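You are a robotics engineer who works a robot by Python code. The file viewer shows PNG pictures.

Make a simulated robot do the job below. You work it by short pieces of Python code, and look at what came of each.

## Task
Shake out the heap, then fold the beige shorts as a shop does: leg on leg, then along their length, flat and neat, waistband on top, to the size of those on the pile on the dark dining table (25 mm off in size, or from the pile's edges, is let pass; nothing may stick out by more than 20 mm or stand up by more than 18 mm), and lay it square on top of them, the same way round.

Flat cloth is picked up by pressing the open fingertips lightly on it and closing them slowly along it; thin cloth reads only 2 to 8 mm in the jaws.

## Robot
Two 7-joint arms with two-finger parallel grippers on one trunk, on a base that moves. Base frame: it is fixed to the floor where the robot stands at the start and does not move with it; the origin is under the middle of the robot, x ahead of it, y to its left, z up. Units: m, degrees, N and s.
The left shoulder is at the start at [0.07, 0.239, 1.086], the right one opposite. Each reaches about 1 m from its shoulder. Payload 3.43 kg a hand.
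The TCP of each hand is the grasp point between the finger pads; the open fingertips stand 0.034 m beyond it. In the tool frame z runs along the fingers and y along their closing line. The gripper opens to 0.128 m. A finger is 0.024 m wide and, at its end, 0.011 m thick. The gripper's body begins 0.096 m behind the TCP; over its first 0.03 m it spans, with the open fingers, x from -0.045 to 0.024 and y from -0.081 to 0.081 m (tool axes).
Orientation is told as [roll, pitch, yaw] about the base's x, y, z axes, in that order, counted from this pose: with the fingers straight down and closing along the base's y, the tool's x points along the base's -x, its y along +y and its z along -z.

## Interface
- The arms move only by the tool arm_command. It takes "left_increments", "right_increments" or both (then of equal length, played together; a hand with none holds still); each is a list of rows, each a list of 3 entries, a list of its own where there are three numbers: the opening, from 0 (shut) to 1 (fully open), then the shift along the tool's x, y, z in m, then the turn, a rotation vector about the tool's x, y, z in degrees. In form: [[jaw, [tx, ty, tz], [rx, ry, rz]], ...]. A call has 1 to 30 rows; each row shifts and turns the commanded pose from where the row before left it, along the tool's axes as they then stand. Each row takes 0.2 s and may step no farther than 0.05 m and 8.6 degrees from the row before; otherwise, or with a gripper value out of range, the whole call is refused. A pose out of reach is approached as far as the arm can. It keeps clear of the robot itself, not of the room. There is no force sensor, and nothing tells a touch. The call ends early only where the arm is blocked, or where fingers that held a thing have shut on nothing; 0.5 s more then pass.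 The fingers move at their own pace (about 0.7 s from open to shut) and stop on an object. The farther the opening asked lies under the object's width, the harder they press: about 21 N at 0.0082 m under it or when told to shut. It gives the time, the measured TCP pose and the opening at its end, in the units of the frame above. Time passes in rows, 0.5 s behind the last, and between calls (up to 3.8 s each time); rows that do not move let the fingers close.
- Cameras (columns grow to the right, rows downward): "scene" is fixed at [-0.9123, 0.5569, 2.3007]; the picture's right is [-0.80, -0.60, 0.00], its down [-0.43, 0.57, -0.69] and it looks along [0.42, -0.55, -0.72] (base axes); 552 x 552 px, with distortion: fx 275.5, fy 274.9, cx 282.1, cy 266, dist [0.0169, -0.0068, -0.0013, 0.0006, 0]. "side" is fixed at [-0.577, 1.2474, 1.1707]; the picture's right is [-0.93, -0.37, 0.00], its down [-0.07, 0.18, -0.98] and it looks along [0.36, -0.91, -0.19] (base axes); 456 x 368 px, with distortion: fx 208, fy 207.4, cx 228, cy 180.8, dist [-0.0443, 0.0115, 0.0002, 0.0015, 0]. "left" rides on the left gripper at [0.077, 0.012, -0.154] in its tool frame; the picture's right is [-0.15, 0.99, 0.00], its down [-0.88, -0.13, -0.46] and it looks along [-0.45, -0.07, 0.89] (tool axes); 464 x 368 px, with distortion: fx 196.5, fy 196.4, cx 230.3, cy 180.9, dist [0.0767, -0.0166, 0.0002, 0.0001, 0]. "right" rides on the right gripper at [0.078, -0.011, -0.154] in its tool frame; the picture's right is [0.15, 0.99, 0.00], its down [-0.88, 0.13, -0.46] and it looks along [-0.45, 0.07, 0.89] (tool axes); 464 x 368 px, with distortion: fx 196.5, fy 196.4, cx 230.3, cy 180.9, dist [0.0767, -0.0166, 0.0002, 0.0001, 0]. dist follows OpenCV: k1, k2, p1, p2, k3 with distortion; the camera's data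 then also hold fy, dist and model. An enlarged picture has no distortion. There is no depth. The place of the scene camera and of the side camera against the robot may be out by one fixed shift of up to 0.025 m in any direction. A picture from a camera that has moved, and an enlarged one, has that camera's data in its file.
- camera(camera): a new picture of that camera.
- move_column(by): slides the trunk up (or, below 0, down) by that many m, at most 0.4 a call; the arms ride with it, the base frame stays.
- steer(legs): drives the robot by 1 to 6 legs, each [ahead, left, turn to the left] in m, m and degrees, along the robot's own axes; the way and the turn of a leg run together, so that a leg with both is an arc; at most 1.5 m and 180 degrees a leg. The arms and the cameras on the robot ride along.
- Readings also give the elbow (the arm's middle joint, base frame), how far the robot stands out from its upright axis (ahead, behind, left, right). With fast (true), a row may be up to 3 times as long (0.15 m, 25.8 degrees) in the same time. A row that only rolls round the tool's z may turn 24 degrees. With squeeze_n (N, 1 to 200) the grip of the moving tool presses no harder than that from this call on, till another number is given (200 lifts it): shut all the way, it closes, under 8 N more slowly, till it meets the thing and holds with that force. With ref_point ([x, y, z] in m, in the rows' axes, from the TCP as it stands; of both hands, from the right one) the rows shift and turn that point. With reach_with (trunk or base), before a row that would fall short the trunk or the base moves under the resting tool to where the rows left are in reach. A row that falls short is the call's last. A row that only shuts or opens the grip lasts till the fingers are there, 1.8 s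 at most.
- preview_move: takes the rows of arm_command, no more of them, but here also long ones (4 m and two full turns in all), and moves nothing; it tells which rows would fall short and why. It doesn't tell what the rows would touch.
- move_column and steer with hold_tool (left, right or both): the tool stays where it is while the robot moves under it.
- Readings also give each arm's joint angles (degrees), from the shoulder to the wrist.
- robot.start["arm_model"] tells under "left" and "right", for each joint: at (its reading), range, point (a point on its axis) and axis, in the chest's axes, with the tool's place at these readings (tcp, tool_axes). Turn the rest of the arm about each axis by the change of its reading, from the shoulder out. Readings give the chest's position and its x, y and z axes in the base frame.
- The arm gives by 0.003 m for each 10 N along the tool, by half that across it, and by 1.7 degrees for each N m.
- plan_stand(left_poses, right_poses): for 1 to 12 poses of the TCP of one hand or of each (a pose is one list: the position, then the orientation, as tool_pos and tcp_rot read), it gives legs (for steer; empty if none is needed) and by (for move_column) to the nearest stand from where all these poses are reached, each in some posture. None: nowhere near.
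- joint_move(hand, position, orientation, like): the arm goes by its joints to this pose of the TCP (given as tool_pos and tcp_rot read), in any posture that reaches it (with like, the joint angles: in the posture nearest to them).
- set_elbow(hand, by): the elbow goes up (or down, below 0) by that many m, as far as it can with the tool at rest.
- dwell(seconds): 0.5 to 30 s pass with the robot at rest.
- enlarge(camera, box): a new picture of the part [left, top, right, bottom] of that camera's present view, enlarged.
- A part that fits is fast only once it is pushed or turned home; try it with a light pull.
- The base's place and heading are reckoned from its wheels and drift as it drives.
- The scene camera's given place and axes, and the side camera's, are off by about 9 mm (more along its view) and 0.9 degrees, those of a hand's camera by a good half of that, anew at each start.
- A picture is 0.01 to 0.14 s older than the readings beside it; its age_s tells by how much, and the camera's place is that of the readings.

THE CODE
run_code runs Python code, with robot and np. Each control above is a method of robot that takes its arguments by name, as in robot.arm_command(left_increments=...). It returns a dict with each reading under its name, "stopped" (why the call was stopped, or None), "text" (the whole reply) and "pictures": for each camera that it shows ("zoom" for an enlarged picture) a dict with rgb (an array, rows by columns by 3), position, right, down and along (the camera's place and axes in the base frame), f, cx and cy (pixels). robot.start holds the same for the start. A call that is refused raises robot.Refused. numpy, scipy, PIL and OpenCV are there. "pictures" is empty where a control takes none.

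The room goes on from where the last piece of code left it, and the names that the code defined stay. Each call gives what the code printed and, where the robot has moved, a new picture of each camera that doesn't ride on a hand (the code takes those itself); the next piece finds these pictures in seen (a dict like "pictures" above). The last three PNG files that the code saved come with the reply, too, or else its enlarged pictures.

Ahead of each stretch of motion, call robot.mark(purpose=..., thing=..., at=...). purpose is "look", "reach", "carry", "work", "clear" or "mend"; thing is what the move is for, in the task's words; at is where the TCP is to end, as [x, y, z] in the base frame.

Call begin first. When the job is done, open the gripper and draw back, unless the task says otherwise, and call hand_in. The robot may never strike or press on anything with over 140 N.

Request:
begin()

```text
The code runs in /workdir/runs/start0.
t: 0.0
left_tool_pos: [0.533, 0.407, 1.0798]
left_tcp_rot: [-0.1, 0.0, 0.1]
left_grip_width: 0.128
left_joint angles: [138.2, 58.1, -120.4, 101.3, -64.6, 97.1, -141.7]
left_elbow: [0.249, 0.588, 1.262]
right_tool_pos: [0.442, -0.0221, 0.9952]
right_tcp_rot: [-0.1, 0.1, -0.2]
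right_grip_width: 0.128
right_joint angles: [101.8, 19.9, -78.4, 119.0, -72.7, 98.0, -78.3]
right_elbow: [0.474, -0.355, 1.177]
trunk travel left (down, up): [-0.566, 0.374]
robot x, y, heading: [0.0038, 0.0035, -0.1]
stands out: [0.59, 0.3, 0.67, 0.42]
chest position: [0.0041, 0.0015, 1.0858]
chest axes: [[1.0, 0.0001, -0.0038], [-0.0001, 1.0, -0.0014], [0.0038, 0.0014, 1.0]]
at 0 s; pictures: scene, side
```

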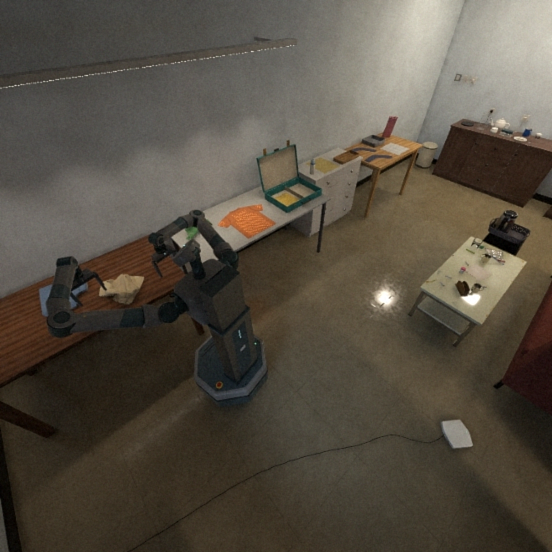

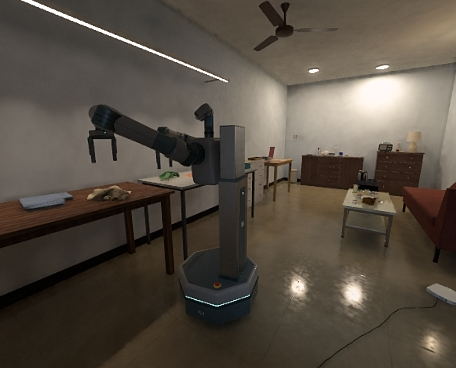

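```python
import numpy as np, cv2, json
from PIL import Image
print(robot.start.keys())
print({k:(v if k not in('pictures','text') else '') for k,v in robot.start.items()})
def save(p,name,s=1):
    im=Image.fromarray(p['rgb'] if isinstance(p,dict) else p)
    if s!=1: im=im.resize((int(im.width*s),int(im.height*s)),Image.LANCZOS)
    im.save(name)
L=robot.camera(camera='left'); R=robot.camera(camera='right')
print(L.keys()); 
L0=L['pictures']['left']; R0=R['pictures']['right']
print({k:v for k,v in L0.items() if k!='rgb'})
save(L0,'l.png',2); save(R0,'r.png',2)
z=robot.enlarge(camera='scene',box=[20,230,180,390])
Z0=z['pictures']['zoom']; print({k:v for k,v in Z0.items() if k!='rgb'}, Z0['rgb'].shape)
save(Z0,'z.png',1.5)
```

```text
dict_keys(['stopped', 'text', 't', 'left_tool_pos', 'left_tcp_rot', 'left_grip_width', 'left_joint angles', 'left_elbow', 'right_tool_pos', 'right_tcp_rot', 'right_grip_width', 'right_joint angles', 'right_elbow', 'trunk travel left (down, up)', 'robot x, y, heading', 'stands out', 'chest position', 'chest axes', 'pictures', 'arm_model'])
{'stopped': None, 'text': '', 't': 0.0, 'left_tool_pos': [0.533, 0.407, 1.0798], 'left_tcp_rot': [-0.1, 0.0, 0.1], 'left_grip_width': 0.128, 'left_joint angles': [138.2, 58.1, -120.4, 101.3, -64.6, 97.1, -141.7], 'left_elbow': [0.249, 0.588, 1.262], 'right_tool_pos': [0.442, -0.0221, 0.9952], 'right_tcp_rot': [-0.1, 0.1, -0.2], 'right_grip_width': 0.128, 'right_joint angles': [101.8, 19.9, -78.4, 119.0, -72.7, 98.0, -78.3], 'right_elbow': [0.474, -0.355, 1.177], 'trunk travel left (down, up)': [-0.566, 0.374], 'robot x, y, heading': [0.0038, 0.0035, -0.1], 'stands out': [0.59, 0.3, 0.67, 0.42], 'chest position': [0.0041, 0.0015, 1.0858], 'chest axes': [[1.0, 0.0001, -0.0038], [-0.0001, 1.0, -0.0014], [0.0038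, 0.0014, 1.0]], 'pictures': '', 'arm_model': {'left': {'at': [138.21, 58.07, -120.38, 101.35, -64.56, 97.14, -141.7], 'range': [[-66.0, 170.0], [-23.0, 147.0], [-147.0, 147.0], [2.0, 144.0], [-164.0, 164.0], [-115.0, 115.0], [-172.0, 172.0]], 'point': [[0.0659, 0.1618, 0.0008], [0.0659, 0.238, 0.0009], [0.111, 0.347, 0.0519], [0.2445, 0.5864, 0.1779], [0.3451, 0.5444, 0.2058], [0.5232, 0.4037, 0.2354], [0.5236, 0.4038, 0.1804]], 'axis': [[0.0, -1.0, -0.0014], [-0.7481, -0.0009, 0.6636], [-0.351, -0.8481, -0.3969], [0.3605, 0.2688, -0.8932], [-0.7782, 0.6145, -0.1292], [0.6192, 0.7852, 0.0053], [-0.0072, -0.0011, 1.0]], 'slides': [False, False, False, False, False, False, False], 'tcp': [0.5249, 0.404, -0.0006], 'tool_axes': [[-1.0, -0.0008, -0.0072], [-0.0008, 1.0, 0.0011], [0.0072, 0.0011, -1.0]]}, 'right': {'at': [101.8, 19.86, -78.43, 119.05, -72.67, 97.98, -78.32], 'range': [[-66.0, 170.0], [-23.0, 147.0], [-147.0, 147.0], [2.0, 144.0], [-164.0, 164.0], [-115.0, 115.0], [-172.0, 172.0]], 'point': [[0.0659, -0.1648, 0.0004], [0.0659, -0.2409, 0.0003], [0.1841, -0.2846, 0.0254], [0.4693, -0.3565, 0.0927], [0.4786, -0.2471, 0.1174], [0.4332, -0.025, 0.149], [0.4335, -0.025, 0.094]], 'axis': [[0.0, -1.0, -0.0014], [0.2082, 0.0013, -0.9781], [0.9199, -0.3399, 0.1953], [-0.2706, -0.1899, 0.9438], [-0.1986, 0.9703, 0.1382], [-0.9798, -0.1998, -0.0055], [0.0055, 0.0006, -1.0]], 'slides': [False, False, False, False, False, False, False], 'tcp': [0.4345, -0.0249, -0.087], 'tool_axes': [[-1.0, 0.0027, -0.0055], [0.0027, 1.0, 0.0006], [0.0055, 0.0006, -1.0]]}}}
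dict_keys(['stopped', 'text', 'taken', 'pictures'])
{'position': array([0.456 , 0.4188, 1.2339]), 'right': array([ 1.451e-01,  9.895e-01, -7.000e-04]), 'down': array([ 0.8799, -0.1288,  0.4573]), 'along': array([ 0.4524, -0.067 , -0.8893]), 'f': 196.5, 'cx': 230.3, 'cy': 180.9, 'fy': 196.4, 'dist': array([ 0.0767, -0.0166,  0.0002,  0.0001,  0.    ]), 'model': 'radial', 'age_s': 0.024}
{'position': array([-0.9123,  0.5569,  2.3007]), 'right': array([-0.7968, -0.6043,  0.    ]), 'down': array([-0.4348,  0.5733, -0.6945]), 'along': array([ 0.4197, -0.5534, -0.7195]), 'f': 950.7, 'cx': 900.6, 'cy': 123.9, 'age_s': 0.075} (552, 552, 3)
at 0 s; pictures: l.png, r.png, z.png
```

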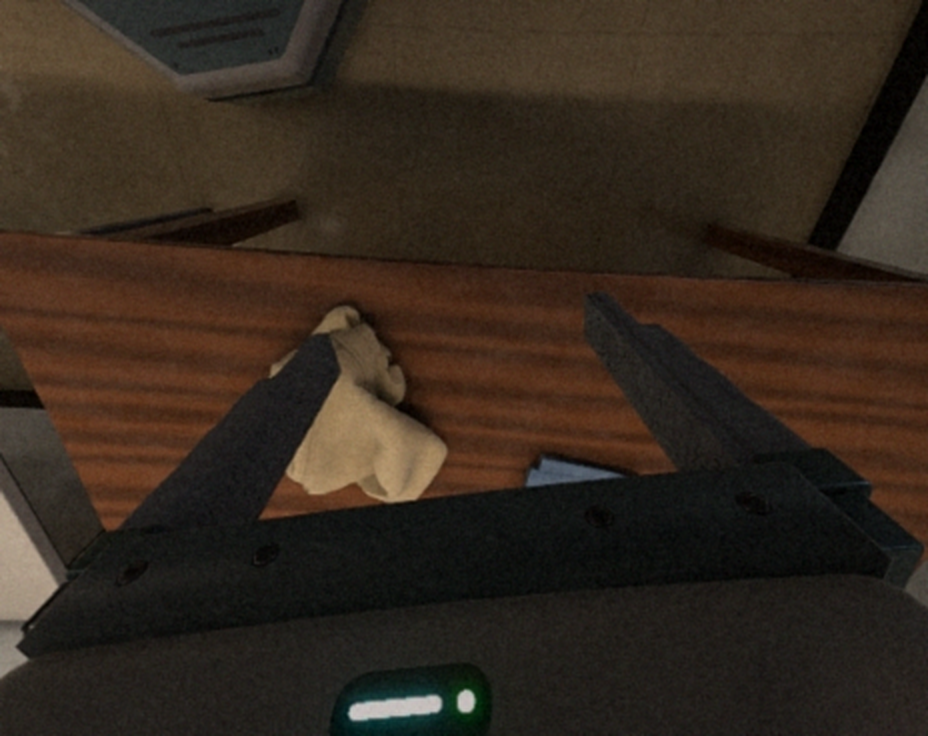

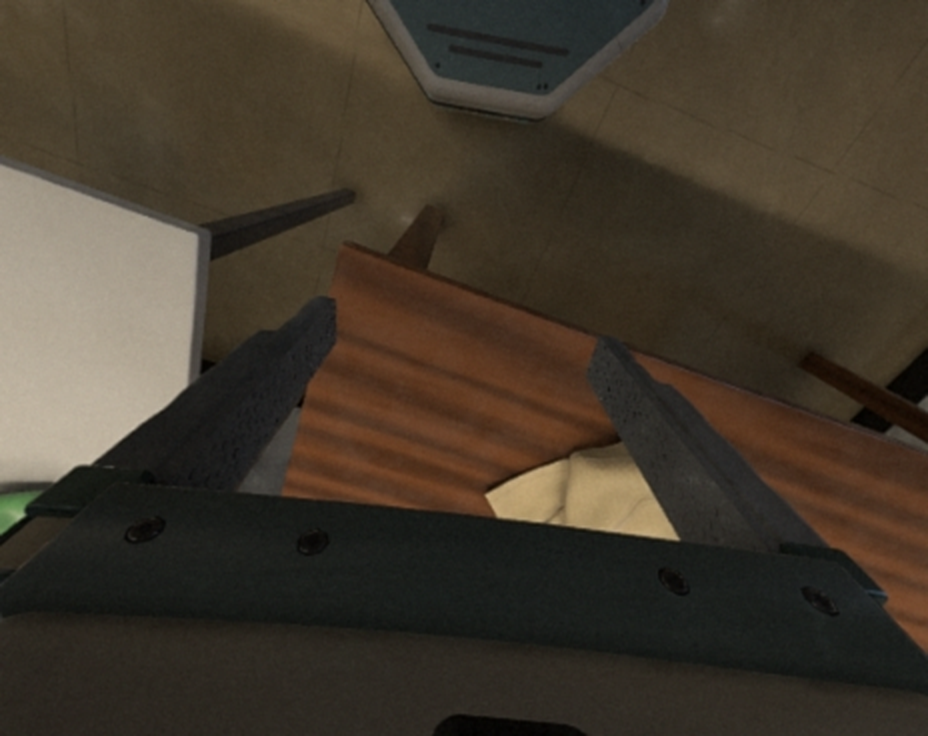

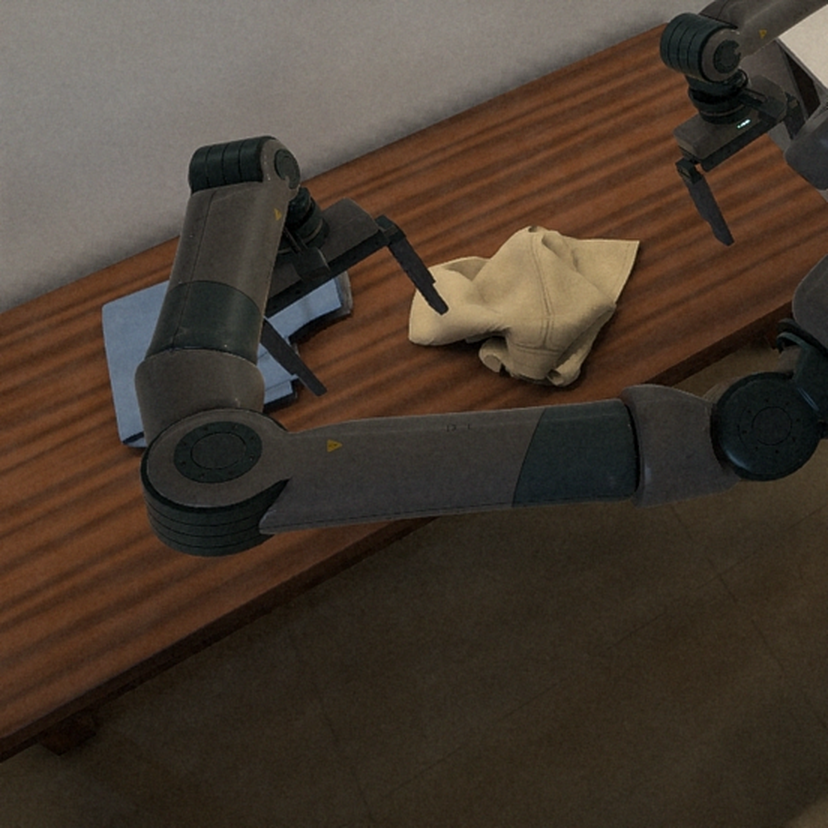

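```python
def zoom(cam,box,name=None,s=1.6):
    p=robot.enlarge(camera=cam,box=box)['pictures']['zoom']
    if name: save(p,name,s)
    return p
Za=zoom('scene',[90,255,160,325],'a.png')
Zb=zoom('side',[10,165,140,235],'b.png',2.2)
Zc=zoom('scene',[30,260,100,330],'c.png')
print(Zb['rgb'].shape)
```

```text
(373, 456, 3)
at 0 s; pictures: a.png, b.png, c.png
```

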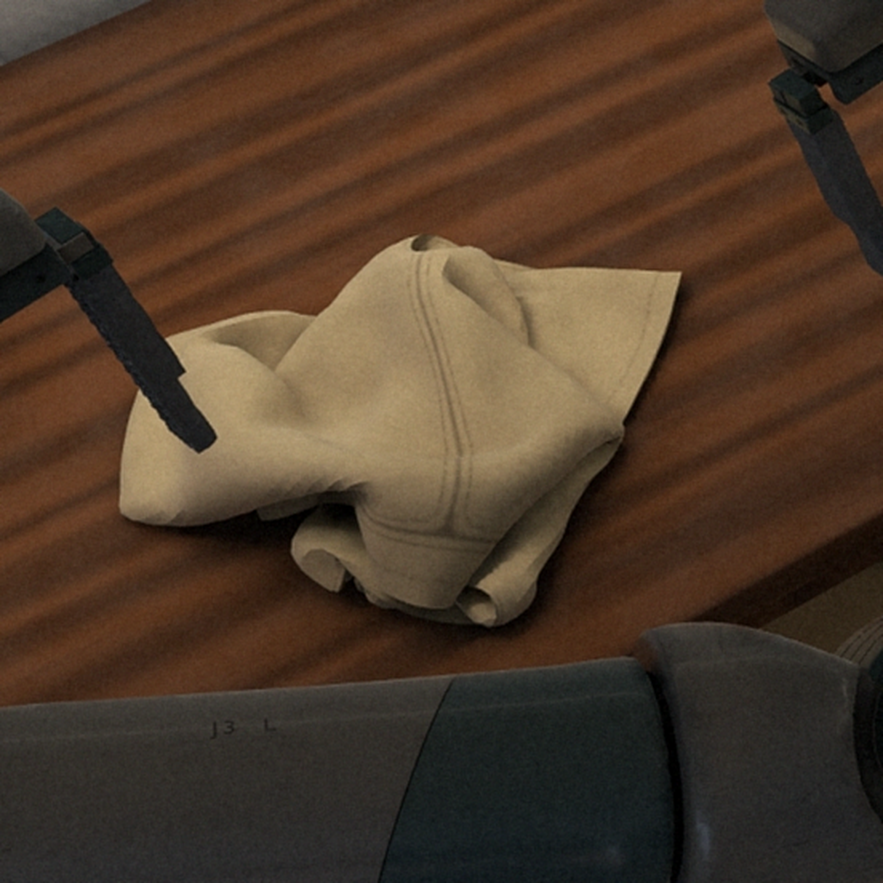

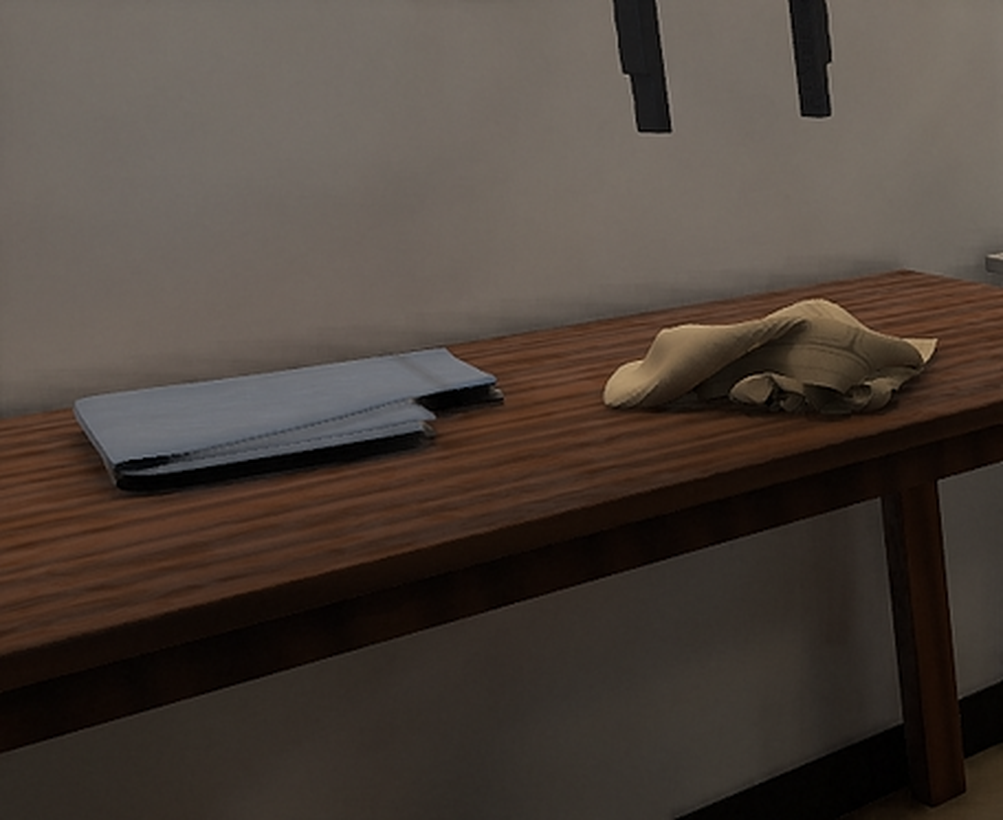

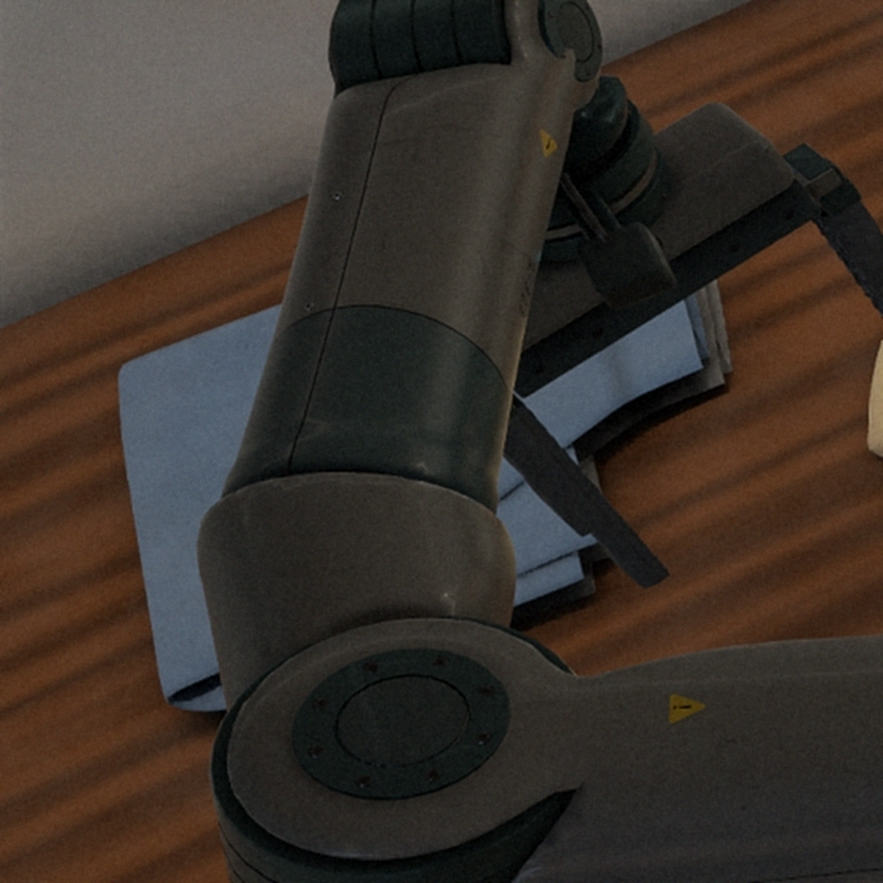

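```python
def ray(p,u,v):
    f=p['f']; fy=p.get('fy',f)
    if 'dist' in p and p['dist'] is not None:
        K=np.array([[f,0,p['cx']],[0,fy,p['cy']],[0,0,1]])
        x,y=cv2.undistortPoints(np.array([[[u,v]]],float),K,np.array(p['dist'],float))[0,0]
    else: x,y=(u-p['cx'])/f,(v-p['cy'])/fy
    d=x*np.array(p['right'])+y*np.array(p['down'])+np.array(p['along'])
    return np.array(p['position'],float),d/np.linalg.norm(d)
def onz(p,u,v,z):
    o,d=ray(p,u,v); return o+d*(z-o[2])/d[2]
def tri(*obs):
    A=np.zeros((3,3)); b=np.zeros(3); rs=[]
    for p,u,v in obs:
        o,d=ray(p,u,v); M=np.eye(3)-np.outer(d,d); A+=M; b+=M@o; rs.append((o,M))
    X=np.linalg.solve(A,b)
    return X.round(4),[round(float(np.linalg.norm(M@(X-o))),4) for o,M in rs]
def proj(p,X):
    X=np.atleast_2d(X)-np.array(p['position'])
    c=np.stack([X@np.array(p['right']),X@np.array(p['down']),X@np.array(p['along'])],1)
    x=c[:,0]/c[:,2]; y=c[:,1]/c[:,2]
    if 'dist' in p and p['dist'] is not None:
        k1,k2,p1,p2,k3=p['dist']; r2=x*x+y*y; g=1+k1*r2+k2*r2**2+k3*r2**3
        x,y=x*g+2*p1*x*y+p2*(r2+2*x*x), y*g+p1*(r2+2*y*y)+2*p2*x*y
    return np.stack([x*p['f']+p['cx'],y*p.get('fy',p['f'])+p['cy']],1)
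def ortho(p,z,xr,yr,res=0.001,gain=1.0,grid=0.05):
    # top view: image up=+x, left=+y
    xs=np.arange(xr[1],xr[0],-res); ys=np.arange(yr[1],yr[0],-res)
    X,Y=np.meshgrid(xs,ys,indexing='ij')
    P=np.stack([X.ravel(),Y.ravel(),np.full(X.size,z)],1)
    uv=proj(p,P).astype(np.float32)
    im=cv2.remap(p['rgb'],uv[:,0].reshape(X.shape),uv[:,1].reshape(X.shape),cv2.INTER_CUBIC)
    im=np.clip(im.astype(float)*gain,0,255).astype(np.uint8).copy()
    if grid:
        for x in np.arange(np.ceil(xr[0]/grid)*grid,xr[1],grid):
            r=int(round((xr[1]-x)/res))
            for y in np.arange(np.ceil(yr[0]/grid)*grid,yr[1],grid):
                c=int(round((yr[1]-y)/res)); cv2.drawMarker(im,(c,r),(0,255,255),cv2.MARKER_CROSS,5,1)
            cv2.putText(im,'%.2f'%x,(2,r),cv2.FONT_HERSHEY_SIMPLEX,0.4,(255,255,0),1)
        for y in np.arange(np.ceil(yr[0]/grid)*grid,yr[1],grid):
            c=int(round((yr[1]-y)/res)); cv2.putText(im,'%.2f'%y,(c-14,12),cv2.FONT_HERSHEY_SIMPLEX,0.4,(255,255,0),1)
    return im
S0=robot.start['pictures']['scene']; D0=robot.start['pictures']['side']
print('hem corner', tri((Za,681/1.6,272/1.6),(Zb,938/2.2,339/2.2)), tri((Za,681/1.6,272/1.6),(R0,486/2,494/2)),tri((Zb,938/2.2,339/2.2),(R0,486/2,494/2)))
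print('pile corner far-left', tri((Zc,120/1.6,368/1.6),(Zb,76/2.2,402/2.2)))
print('pile near-left', tri((Zc,167/1.6,699/1.6),(Zb,116/2.2,464/2.2)))
print('waist corner', tri((Zc,703/1.6,369/1.6),(Zb,497/2.2,379/2.2)))
print('leg corner', tri((Zc,583/1.6,578/1.6),(Zb,424/2.2,430/2.2)), tri((Zc,583/1.6,578/1.6),(L0,542/2,457/2)))
# table front edge from the two hand cameras
for z in (0.70,0.72,0.74,0.76,0.78):
    print(z,[onz(L0,u/2,v/2,z).round(3)[:2] for u,v in [(10,232),(300,256),(560,271),(900,281)]],[onz(R0,u/2,v/2,z).round(3)[:2] for u,v in [(344,243),(560,324),(900,438)]])
Zd=zoom('side',[15,185,80,215],'b.png',2.4)
Ze=zoom('side',[80,175,140,210],'a.png',2.4)
```

```text
hem corner (array([0.7007, 0.0876, 0.7869]), [0.009, 0.009]) (array([0.796 , 0.0676, 0.7119]), [0.0026, 0.0026]) (array([0.733 , 0.0517, 0.7739]), [0.0039, 0.0039])
pile corner far-left (array([1.147 , 0.5948, 0.8083]), [0.011, 0.011])
pile near-left (array([0.8964, 0.6745, 0.8081]), [0.0089, 0.0089])
waist corner (array([0.8987, 0.4039, 0.804 ]), [0.0085, 0.0085])
leg corner (array([0.8181, 0.5115, 0.7962]), [0.0085, 0.0085]) (array([0.9812, 0.5056, 0.6544]), [0.0105, 0.0105])
0.7 [array([ 0.469, -0.145]), array([0.541, 0.191]), array([0.61 , 0.532]), array([0.693, 0.962])] [array([ 0.465, -0.148]), array([0.523, 0.112]), array([0.62 , 0.591])]
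0.72 [array([ 0.468, -0.124]), array([0.538, 0.2  ]), array([0.604, 0.528]), array([0.684, 0.942])] [array([ 0.461, -0.143]), array([0.516, 0.105]), array([0.608, 0.563])]
0.74 [array([ 0.468, -0.103]), array([0.535, 0.208]), array([0.599, 0.523]), array([0.675, 0.921])] [array([ 0.456, -0.138]), array([0.509, 0.099]), array([0.597, 0.536])]
0.76 [array([ 0.467, -0.082]), array([0.531, 0.217]), array([0.593, 0.519]), array([0.667, 0.901])] [array([ 0.452, -0.133]), array([0.502, 0.092]), array([0.586, 0.508])]
0.78 [array([ 0.467, -0.061]), array([0.528, 0.225]), array([0.587, 0.515]), array([0.658, 0.881])] [array([ 0.448, -0.127]), array([0.495, 0.086]), array([0.574, 0.48 ])]
at 0 s; pictures: b.png, a.png
```

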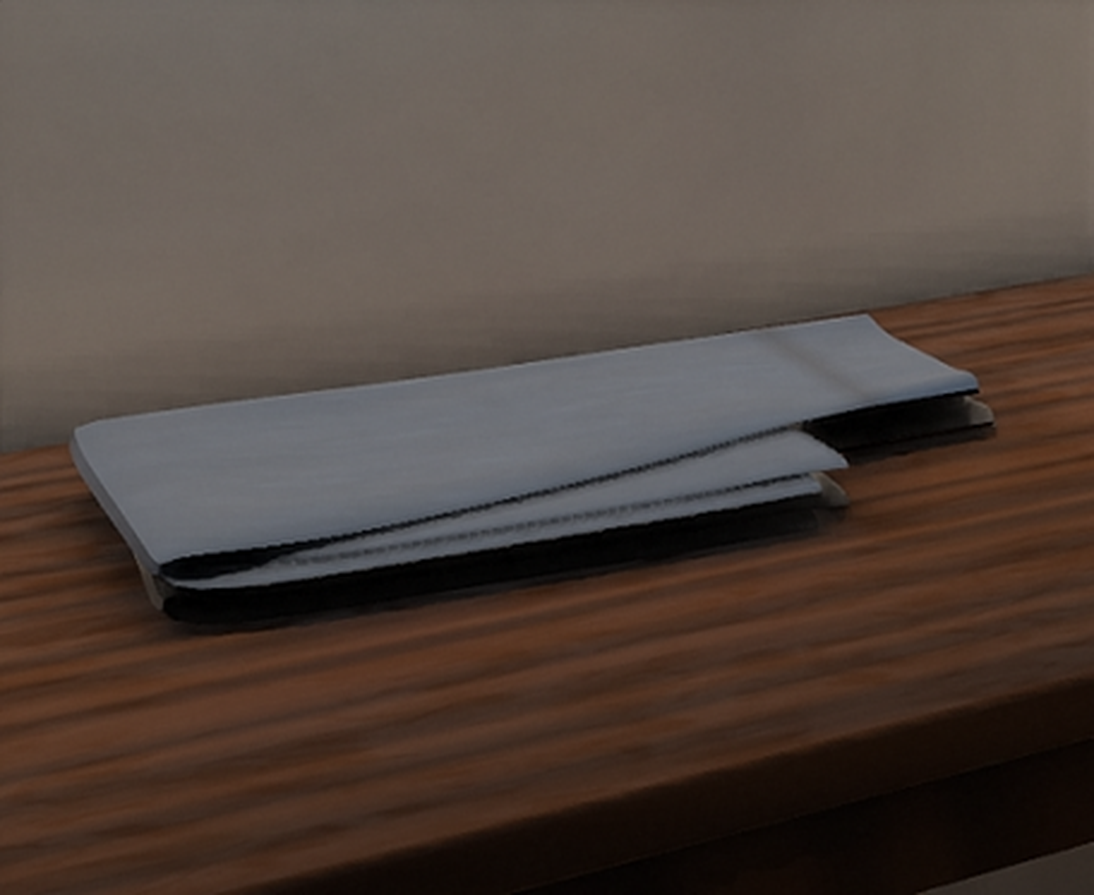

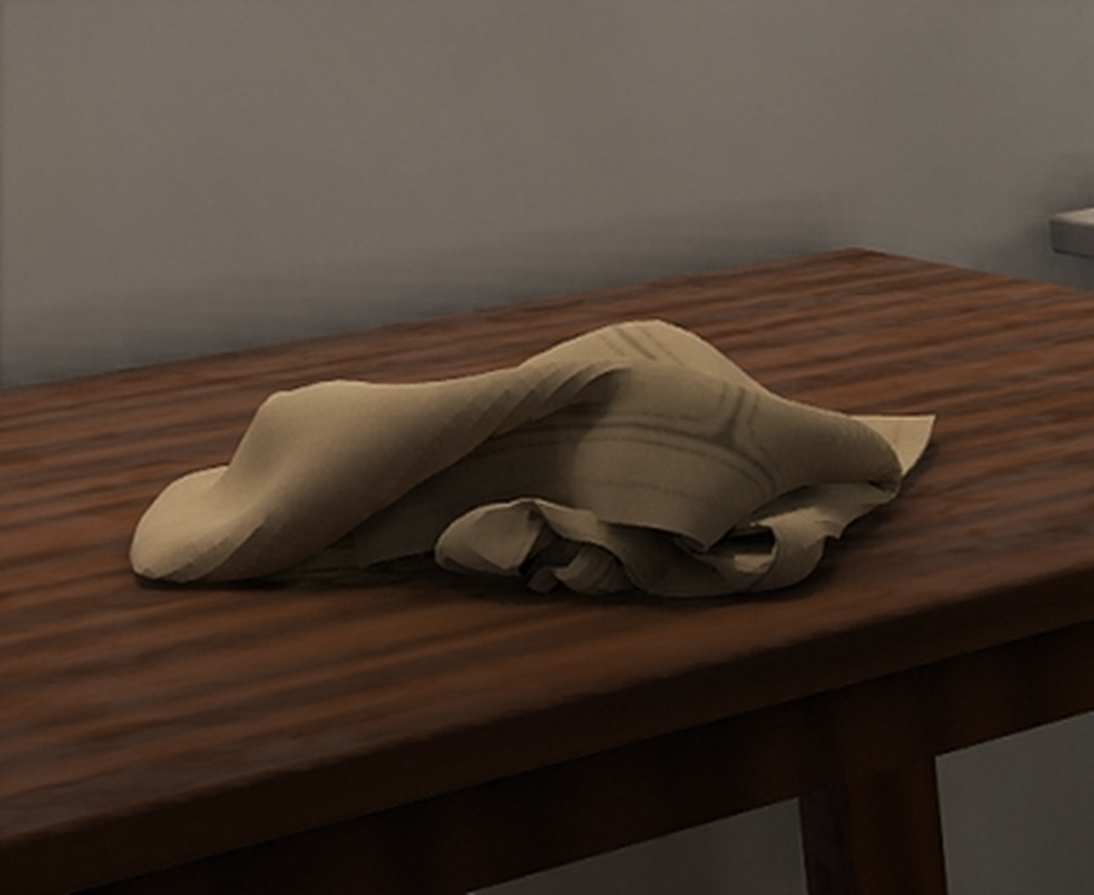

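```python
Zl=zoom('left',[120,140,240,260],'a.png',2.0)
Zr=zoom('right',[230,195,350,285],'b.png',2.0)
print({k:v for k,v in Zl.items() if k!='rgb'},Zl['rgb'].shape)
Zh=zoom('scene',[105,270,150,315],'c.png',1.8)
```

```text
{'position': array([0.456 , 0.4188, 1.2339]), 'right': array([ 1.451e-01,  9.895e-01, -7.000e-04]), 'down': array([ 0.8799, -0.1288,  0.4573]), 'along': array([ 0.4524, -0.067 , -0.8893]), 'f': 617.4, 'cx': 386.2, 'cy': 128.0, 'age_s': 0.024} (374, 464, 3)
at 0 s; pictures: a.png, b.png, c.png
```

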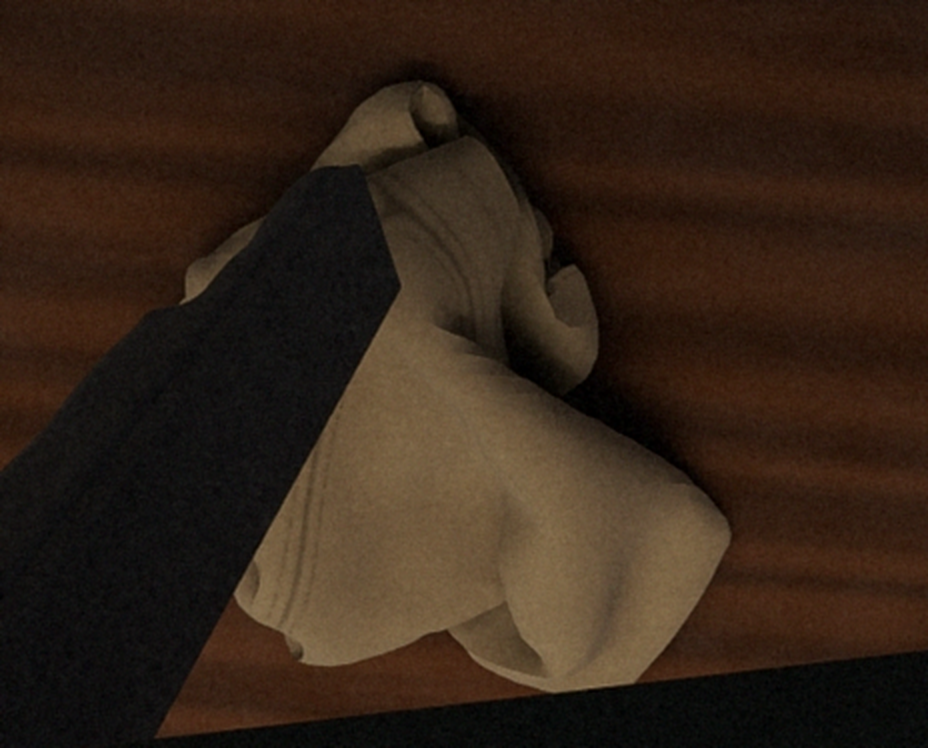

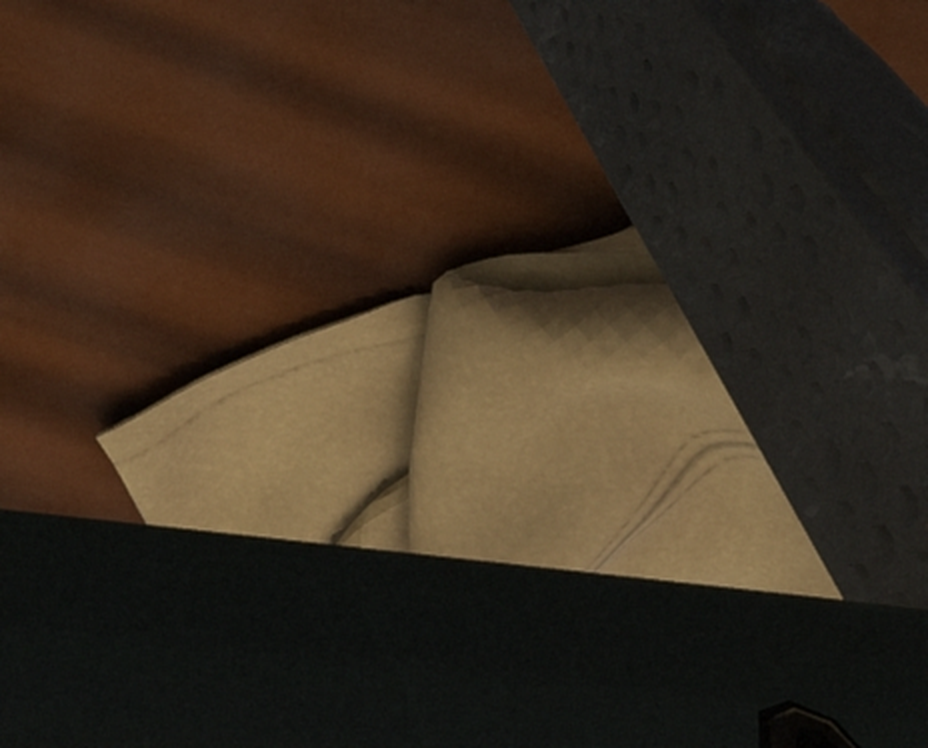

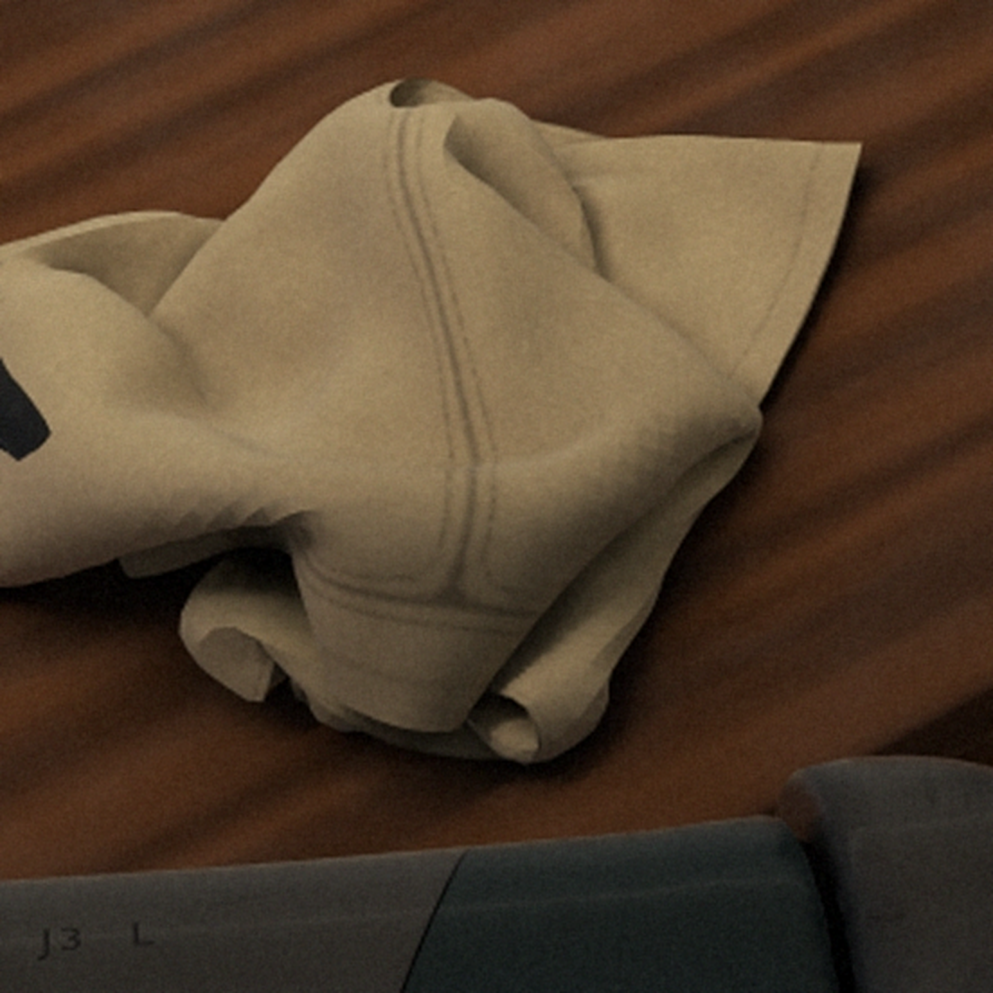

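```python
from scipy.spatial.transform import Rotation as Ro
from scipy.optimize import least_squares
B0=np.diag([-1.,1.,-1.])
def Rm(rpy): return Ro.from_euler('xyz',rpy,degrees=True).as_matrix()@B0
def rpy(Rmat): return Ro.from_matrix(Rmat@B0.T).as_euler('xyz',degrees=True)
ST=dict(robot.start)
def pose(h,st=None):
    st=st or ST
    return np.array(st[h+'_tool_pos'],float),Rm(st[h+'_tcp_rot'])
def tipcorners(h,st=None,zt=0.034):
    st=st or ST
    p,Rr=pose(h,st); w=st[h+'_grip_width']/2
    out=[]
    for s in(1,-1):
        out.append([p+Rr@np.array([a*0.012,s*(w+b),zt]) for a,b in[(1,0),(1,0.011),(-1,0.011),(-1,0)]])
    return np.array(out)
def boxaround(cam,X,half):
    uv=proj({'scene':S0,'side':D0}[cam],X).mean(0)
    return [int(uv[0]-half),int(uv[1]-half),int(uv[0]+half),int(uv[1]+half)]
def overlay(p,polys,s=2,gain=1.5):
    im=cv2.resize(np.clip(p['rgb']*float(gain),0,255).astype(np.uint8),None,fx=s,fy=s,interpolation=cv2.INTER_CUBIC)
    for P in polys:
        uv=(proj(p,P)+0.5)*s-0.5
        cv2.polylines(im,[np.round(uv).astype(np.int32)],True,(0,255,0),1)
    return im
CZ={}
ims=[]
for cam,h,half in[('scene','left',24),('scene','right',24),('side','left',22),('side','right',22)]:
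    T=tipcorners(h); p=zoom(cam,boxaround(cam,T.reshape(-1,3),half)); CZ[cam,h]=p
    ims.append(overlay(p,T,1,1.8)); print(cam,h,p['rgb'].shape,proj(p,T.mean(1)).round(1))
save(np.hstack(ims[:2]),'a.png'); save(np.hstack(ims[2:]),'b.png')
```

```text
scene left (552, 552, 3) [[145.3 366.9]
 [414.5 192.3]]
scene right (552, 552, 3) [[181.2 349.9]
 [376.8 213.2]]
side left (373, 456, 3) [[145.8 198.6]
 [330.  178.7]]
side right (373, 456, 3) [[184.9 204.9]
 [285.3 185.5]]
at 0 s; pictures: a.png, b.png
```

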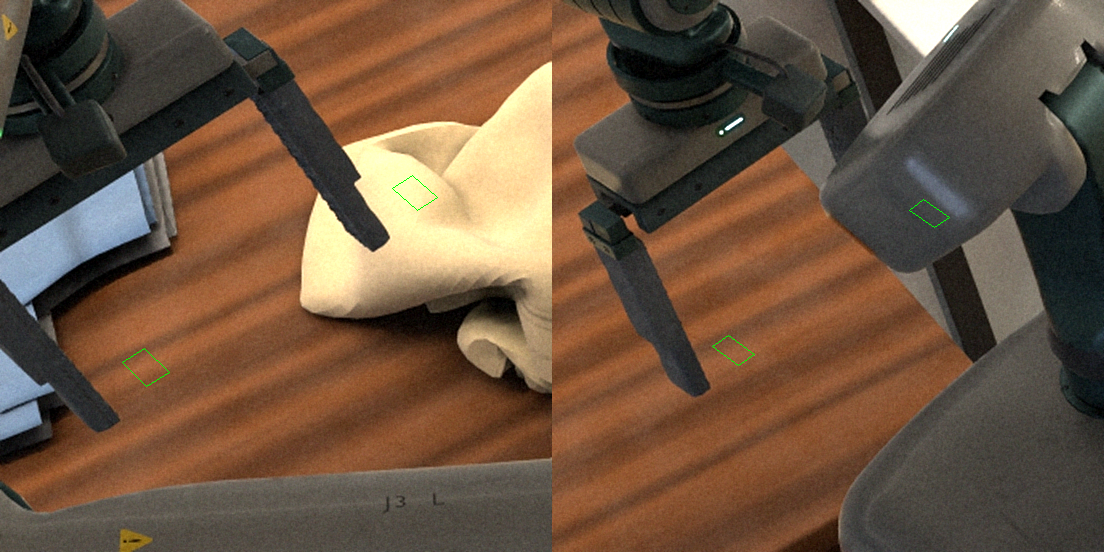

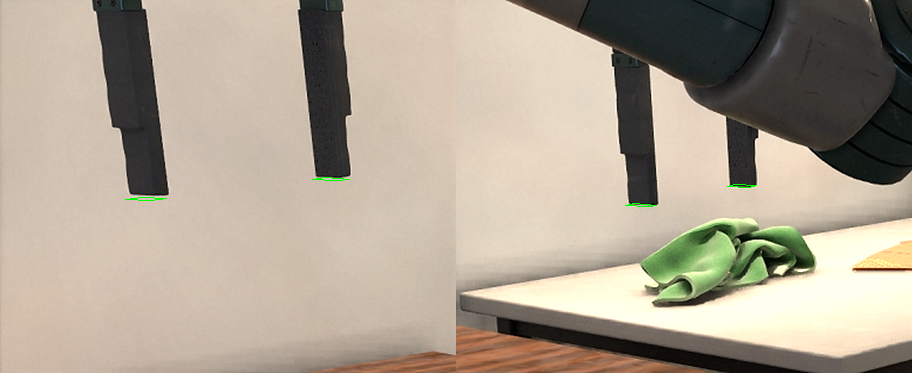

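```python
P1=zoom('right',[90,85,230,150]); P2=zoom('side',[130,165,200,235]); P3=zoom('left',[250,200,330,260]); P4=zoom('scene',[0,360,80,450])
P5=zoom('left',[100,85,170,135]); P6=zoom('side',[140,230,200,290])
def g(p,k=2.0): return np.clip(p['rgb']*float(k),0,255).astype(np.uint8)
def pad(a,H,W): 
    o=np.zeros((H,W,3),np.uint8); o[:a.shape[0],:a.shape[1]]=a; return o
print([p['rgb'].shape for p in (P1,P2,P3,P4,P5,P6)])
save(np.hstack([pad(g(P1),380,470),pad(g(P2),380,470)]),'a.png',1.5)
save(np.hstack([pad(g(P3),560,470),pad(g(P4),560,560)]),'b.png',1.5)
save(np.hstack([pad(g(P5,3),380,470),pad(g(P6),380,470)]),'c.png',1.5)
```

```text
[(374, 464, 3), (373, 456, 3), (374, 464, 3), (552, 552, 3), (374, 464, 3), (373, 456, 3)]
at 0 s; pictures: a.png, b.png, c.png
```

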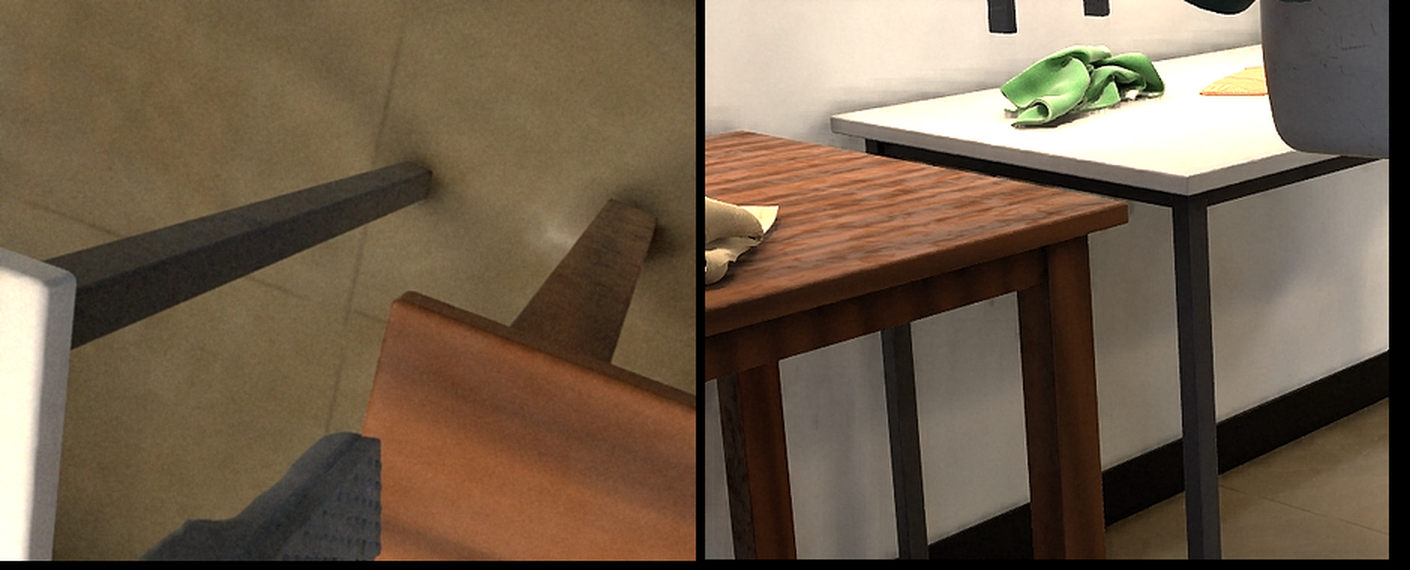

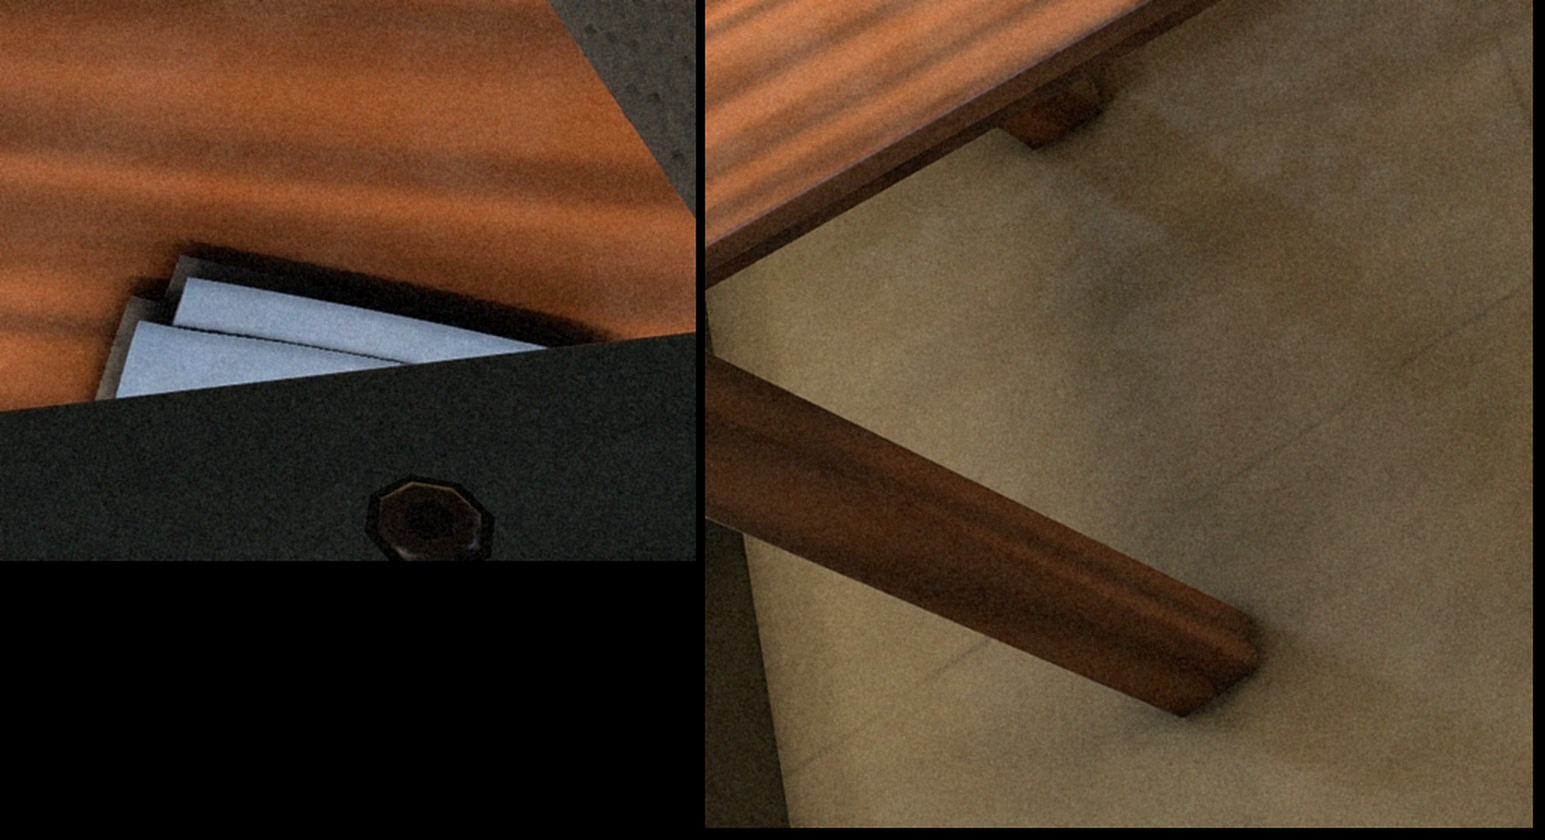

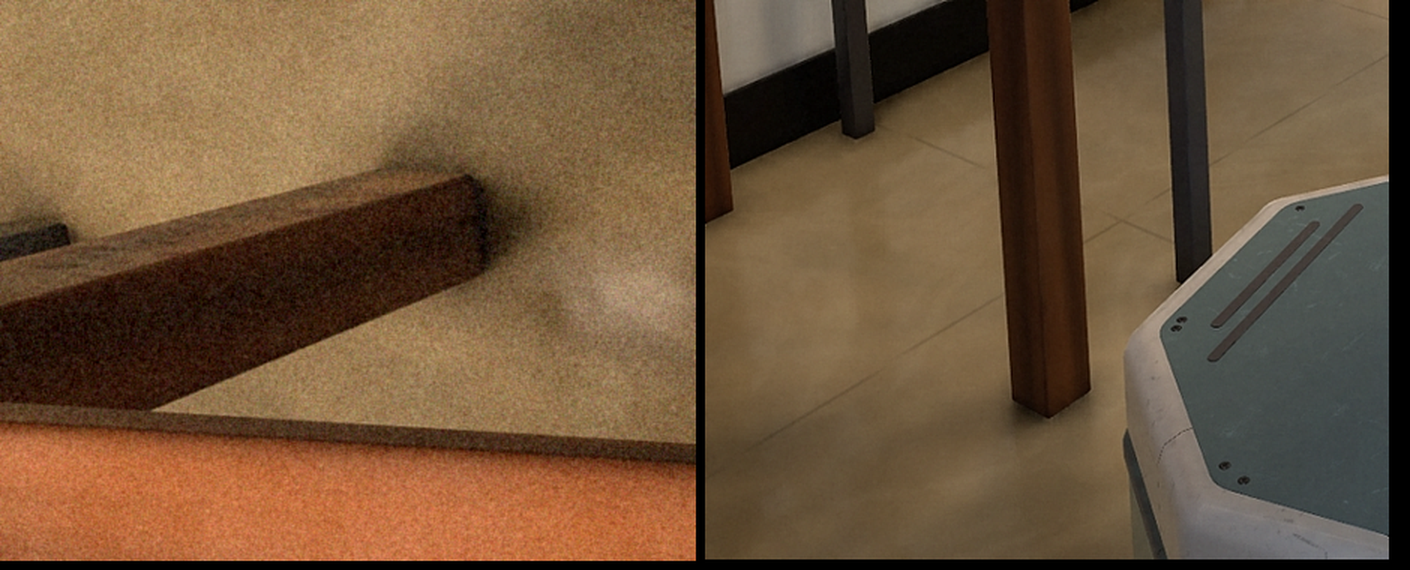

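```python
CAMS=['scene','side','left','right']
CORR={c:np.zeros(6) for c in CAMS}
def fix(p,cam,corr=None):
    c=(corr or CORR)[cam]
    M=np.stack([p['right'],p['down'],p['along']],1).astype(float)
    U_,_,Vt=np.linalg.svd(M); M=U_@Vt
    M2=M@Ro.from_rotvec(c[:3]).as_matrix()
    q=dict(p); q['position']=np.array(p['position'])+M@c[3:]; q['right'],q['down'],q['along']=M2.T
    return q
known=[] # (cam,p,X,uv,sigma px)
def addoff(cam,h,offs,sig):
    p=CZ[cam,h]; T=tipcorners(h,robot.start).mean(1); uv=proj(p,T)
    for i,o in offs.items(): known.append((cam,p,T[i],uv[i]+np.array(o),sig))
addoff('scene','left',{0:(-48.5,47),1:(-46,41.5)},2.5); addoff('scene','right',{0:(-43,31)},2.5)
addoff('side','left',{0:(3.2,-4.6),1:(3,-2.2)},1.5); addoff('side','right',{0:(2.1,-0.9),1:(1.7,0)},1.5)
pts={
 'hem':[('scene',Zh,861/1.8,143/1.8,2),('side',Ze,935/2.4,415/2.4,2),('right',Zr,97/2,437/2,1.5)],
 'wfold':[('scene',Zh,463/1.8,731/1.8,3),('side',Ze,704/2.4,552/2.4,2),('left',Zl,469/2,136/2,2)],
 'T':[('scene',Zh,454/1.8,597/1.8,3),('side',Ze,722/2.4,437/2.4,2.5),('left',Zl,392/2,205/2,4)],
 'leg1':[('scene',Zc,583/1.6,578/1.6,2),('side',Zd,820/2.4,491/2.4,2),('left',P3,188/1.5,278/1.5,2)],
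 'leg2':[('scene',Zc,597/1.6,543/1.6,3),('side',Zd,848/2.4,466/2.4,2),('left',P3,138/1.5,322/1.5,2)],
 'wnear':[('scene',Zc,703/1.6,369/1.6,2),('side',Zd,978/2.4,385/2.4,3)],
 'ffar':[('scene',Zc,120/1.6,368/1.6,3),('side',Zd,80/2.4,425/2.4,4)],
 'fnear':[('scene',Zc,167/1.6,699/1.6,3),('side',Zd,160/2.4,566/2.4,3)],
 'tcorner':[('right',P1,400/1.5,300/1.5,3),('side',P2,(1128-705)/1.5,204/1.5,2)],
 'foot':[('left',P5,471/1.5,175/1.5,3),('side',P6,(1048-705)/1.5,417/1.5,2),('right',P1,658/1.5,214/1.5,2)],
}
ZK={'foot':0.0}
def bundle(verbose=True):
    names=list(pts)
    X0=[tri(*[(fix(p,c),u,v) for c,p,u,v,s in pts[n]])[0] for n in names]
    x0=np.concatenate([np.concatenate([CORR[c] for c in CAMS]),np.ravel(X0)])
    def res(x):
        co={c:x[6*i:6*i+6] for i,c in enumerate(CAMS)}; r=[]
        for c in CAMS:
            a,t=(0.011,0.012) if c in('scene','side') else (0.006,0.003)
            r+=list(co[c][:3]/a)+list(co[c][3:]/t)
        for c,p,X,uv,s in known: r+=list((proj(fix(p,c,co),X)[0]-uv)/s)
        for i,n in enumerate(names):
            X=x[24+3*i:27+3*i]
            for c,p,u,v,s in pts[n]: r+=list((proj(fix(p,c,co),X)[0]-(u,v))/s)
            if n in ZK: r.append((X[2]-ZK[n])/0.001)
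        return np.array(r)
    s=least_squares(res,x0,loss='soft_l1',x_scale=0.01)
    for i,c in enumerate(CAMS):
        CORR[c]=s.x[6*i:6*i+6]; print(c,np.degrees(CORR[c][:3]).round(2),CORR[c][3:].round(4))
    PT={n:s.x[24+3*i:27+3*i] for i,n in enumerate(names)}
    if verbose:
        for n in names: print(n,PT[n].round(4),[(c,(proj(fix(p,c),PT[n])[0]-(u,v)).round(1).tolist()) for c,p,u,v,s_ in pts[n]])
        print([(c,(proj(fix(p,c),X)[0]-uv).round(1).tolist()) for c,p,X,uv,s_ in known])
    return PT
PT=bundle()
```

```text
scene [0.27 0.58 0.81] [ 0.0033  0.0016 -0.0018]
side [ 0.15 -0.15 -0.28] [ 0.0038  0.0023 -0.0014]
left [0.27 0.05 0.11] [ 0.0004 -0.0006 -0.0013]
right [ 0.1  -0.1  -0.07] [-0.0005 -0.0042  0.001 ]
hem [0.7358 0.0508 0.7699] [('scene', [0.1, -0.5]), ('side', [-1.0, -0.4]), ('right', [0.1, -0.5])]
wfold [0.6146 0.2739 0.777 ] [('scene', [-1.5, 0.0]), ('side', [0.2, 0.6]), ('left', [-0.9, -0.1])]
T [0.6229 0.2532 0.8171] [('scene', [-0.6, -0.8]), ('side', [1.0, 0.5]), ('left', [1.5, -0.6])]
leg1 [0.8656 0.4824 0.774 ] [('scene', [-0.1, 0.7]), ('side', [0.1, -0.1]), ('left', [-0.2, 0.3])]
leg2 [0.8789 0.4644 0.7777] [('scene', [2.2, -1.1]), ('side', [-0.2, 0.0]), ('left', [0.5, -0.0])]
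wnear [0.9507 0.3701 0.7798] [('scene', [-0.2, -0.1]), ('side', [0.6, 0.4])]
ffar [1.2109 0.5638 0.7847] [('scene', [0.2, 0.0]), ('side', [-0.3, -0.2])]
fnear [0.9533 0.6484 0.7826] [('scene', [0.1, 0.0]), ('side', [-0.1, -0.1])]
tcorner [ 0.449  -0.1354  0.7567] [('right', [-0.3, -0.5]), ('side', [-0.8, 0.0])]
foot [ 0.4912 -0.0617  0.    ] [('left', [0.1, -0.9]), ('side', [0.2, 0.1]), ('right', [-0.2, 1.0])]
[('scene', [0.0, -0.1]), ('scene', [-0.7, 0.3]), ('scene', [1.6, 0.9]), ('side', [0.1, 0.4]), ('side', [-0.0, -0.7]), ('side', [-0.2, 0.1]), ('side', [0.4, -0.1])]
at 0 s; pictures: none, as the robot has not moved
```

```python
ZT=0.757
Zw=zoom('scene',[0,215,200,415])
q=fix(Zw,'scene')
save(ortho(q,ZT,(0.35,1.45),(-0.25,1.35),0.0013,1.6,0.1),'a.png')
fL=fix(L0,'left'); fR=fix(R0,'right'); fD=fix(Zb,'side')
E=np.array([onz(fL,u/2,v/2,ZT) for u,v in [(10,235),(300,259),(560,274),(900,284)]]+[onz(fR,u/2,v/2,ZT) for u,v in [(345,247),(560,327),(900,441)]])
print(E.round(3)); k=np.polyfit(E[:,1],E[:,0],1); print(k,np.degrees(np.arctan(k[0])))
print('far right corner',onz(fix(Ze,'side'),856/2.4,249/2.4,ZT))
for n,(u,v) in dict(wfar=(866,315),wnear=(978,380),ffar=(85,423),fnear=(160,562),band0=(765,330),band1=(860,397)).items():
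    print(n,onz(fix(Zd,'side'),u/2.4,v/2.4,0.784).round(3))
```

```text
[[ 0.467 -0.085  0.757]
 [ 0.532  0.216  0.757]
 [ 0.594  0.521  0.757]
 [ 0.67   0.908  0.757]
 [ 0.452 -0.134  0.757]
 [ 0.502  0.091  0.757]
 [ 0.585  0.506  0.757]]
[0.20707359 0.48315029] 11.699096199870123
far right corner [ 1.1335597  -0.26737146  0.757     ]
wfar [1.117 0.319 0.784]
wnear [0.945 0.374 0.784]
ffar [1.215 0.56  0.784]
fnear [0.953 0.648 0.784]
band0 [1.129 0.355 0.784]
band1 [0.962 0.411 0.784]
at 0 s; pictures: a.png
```

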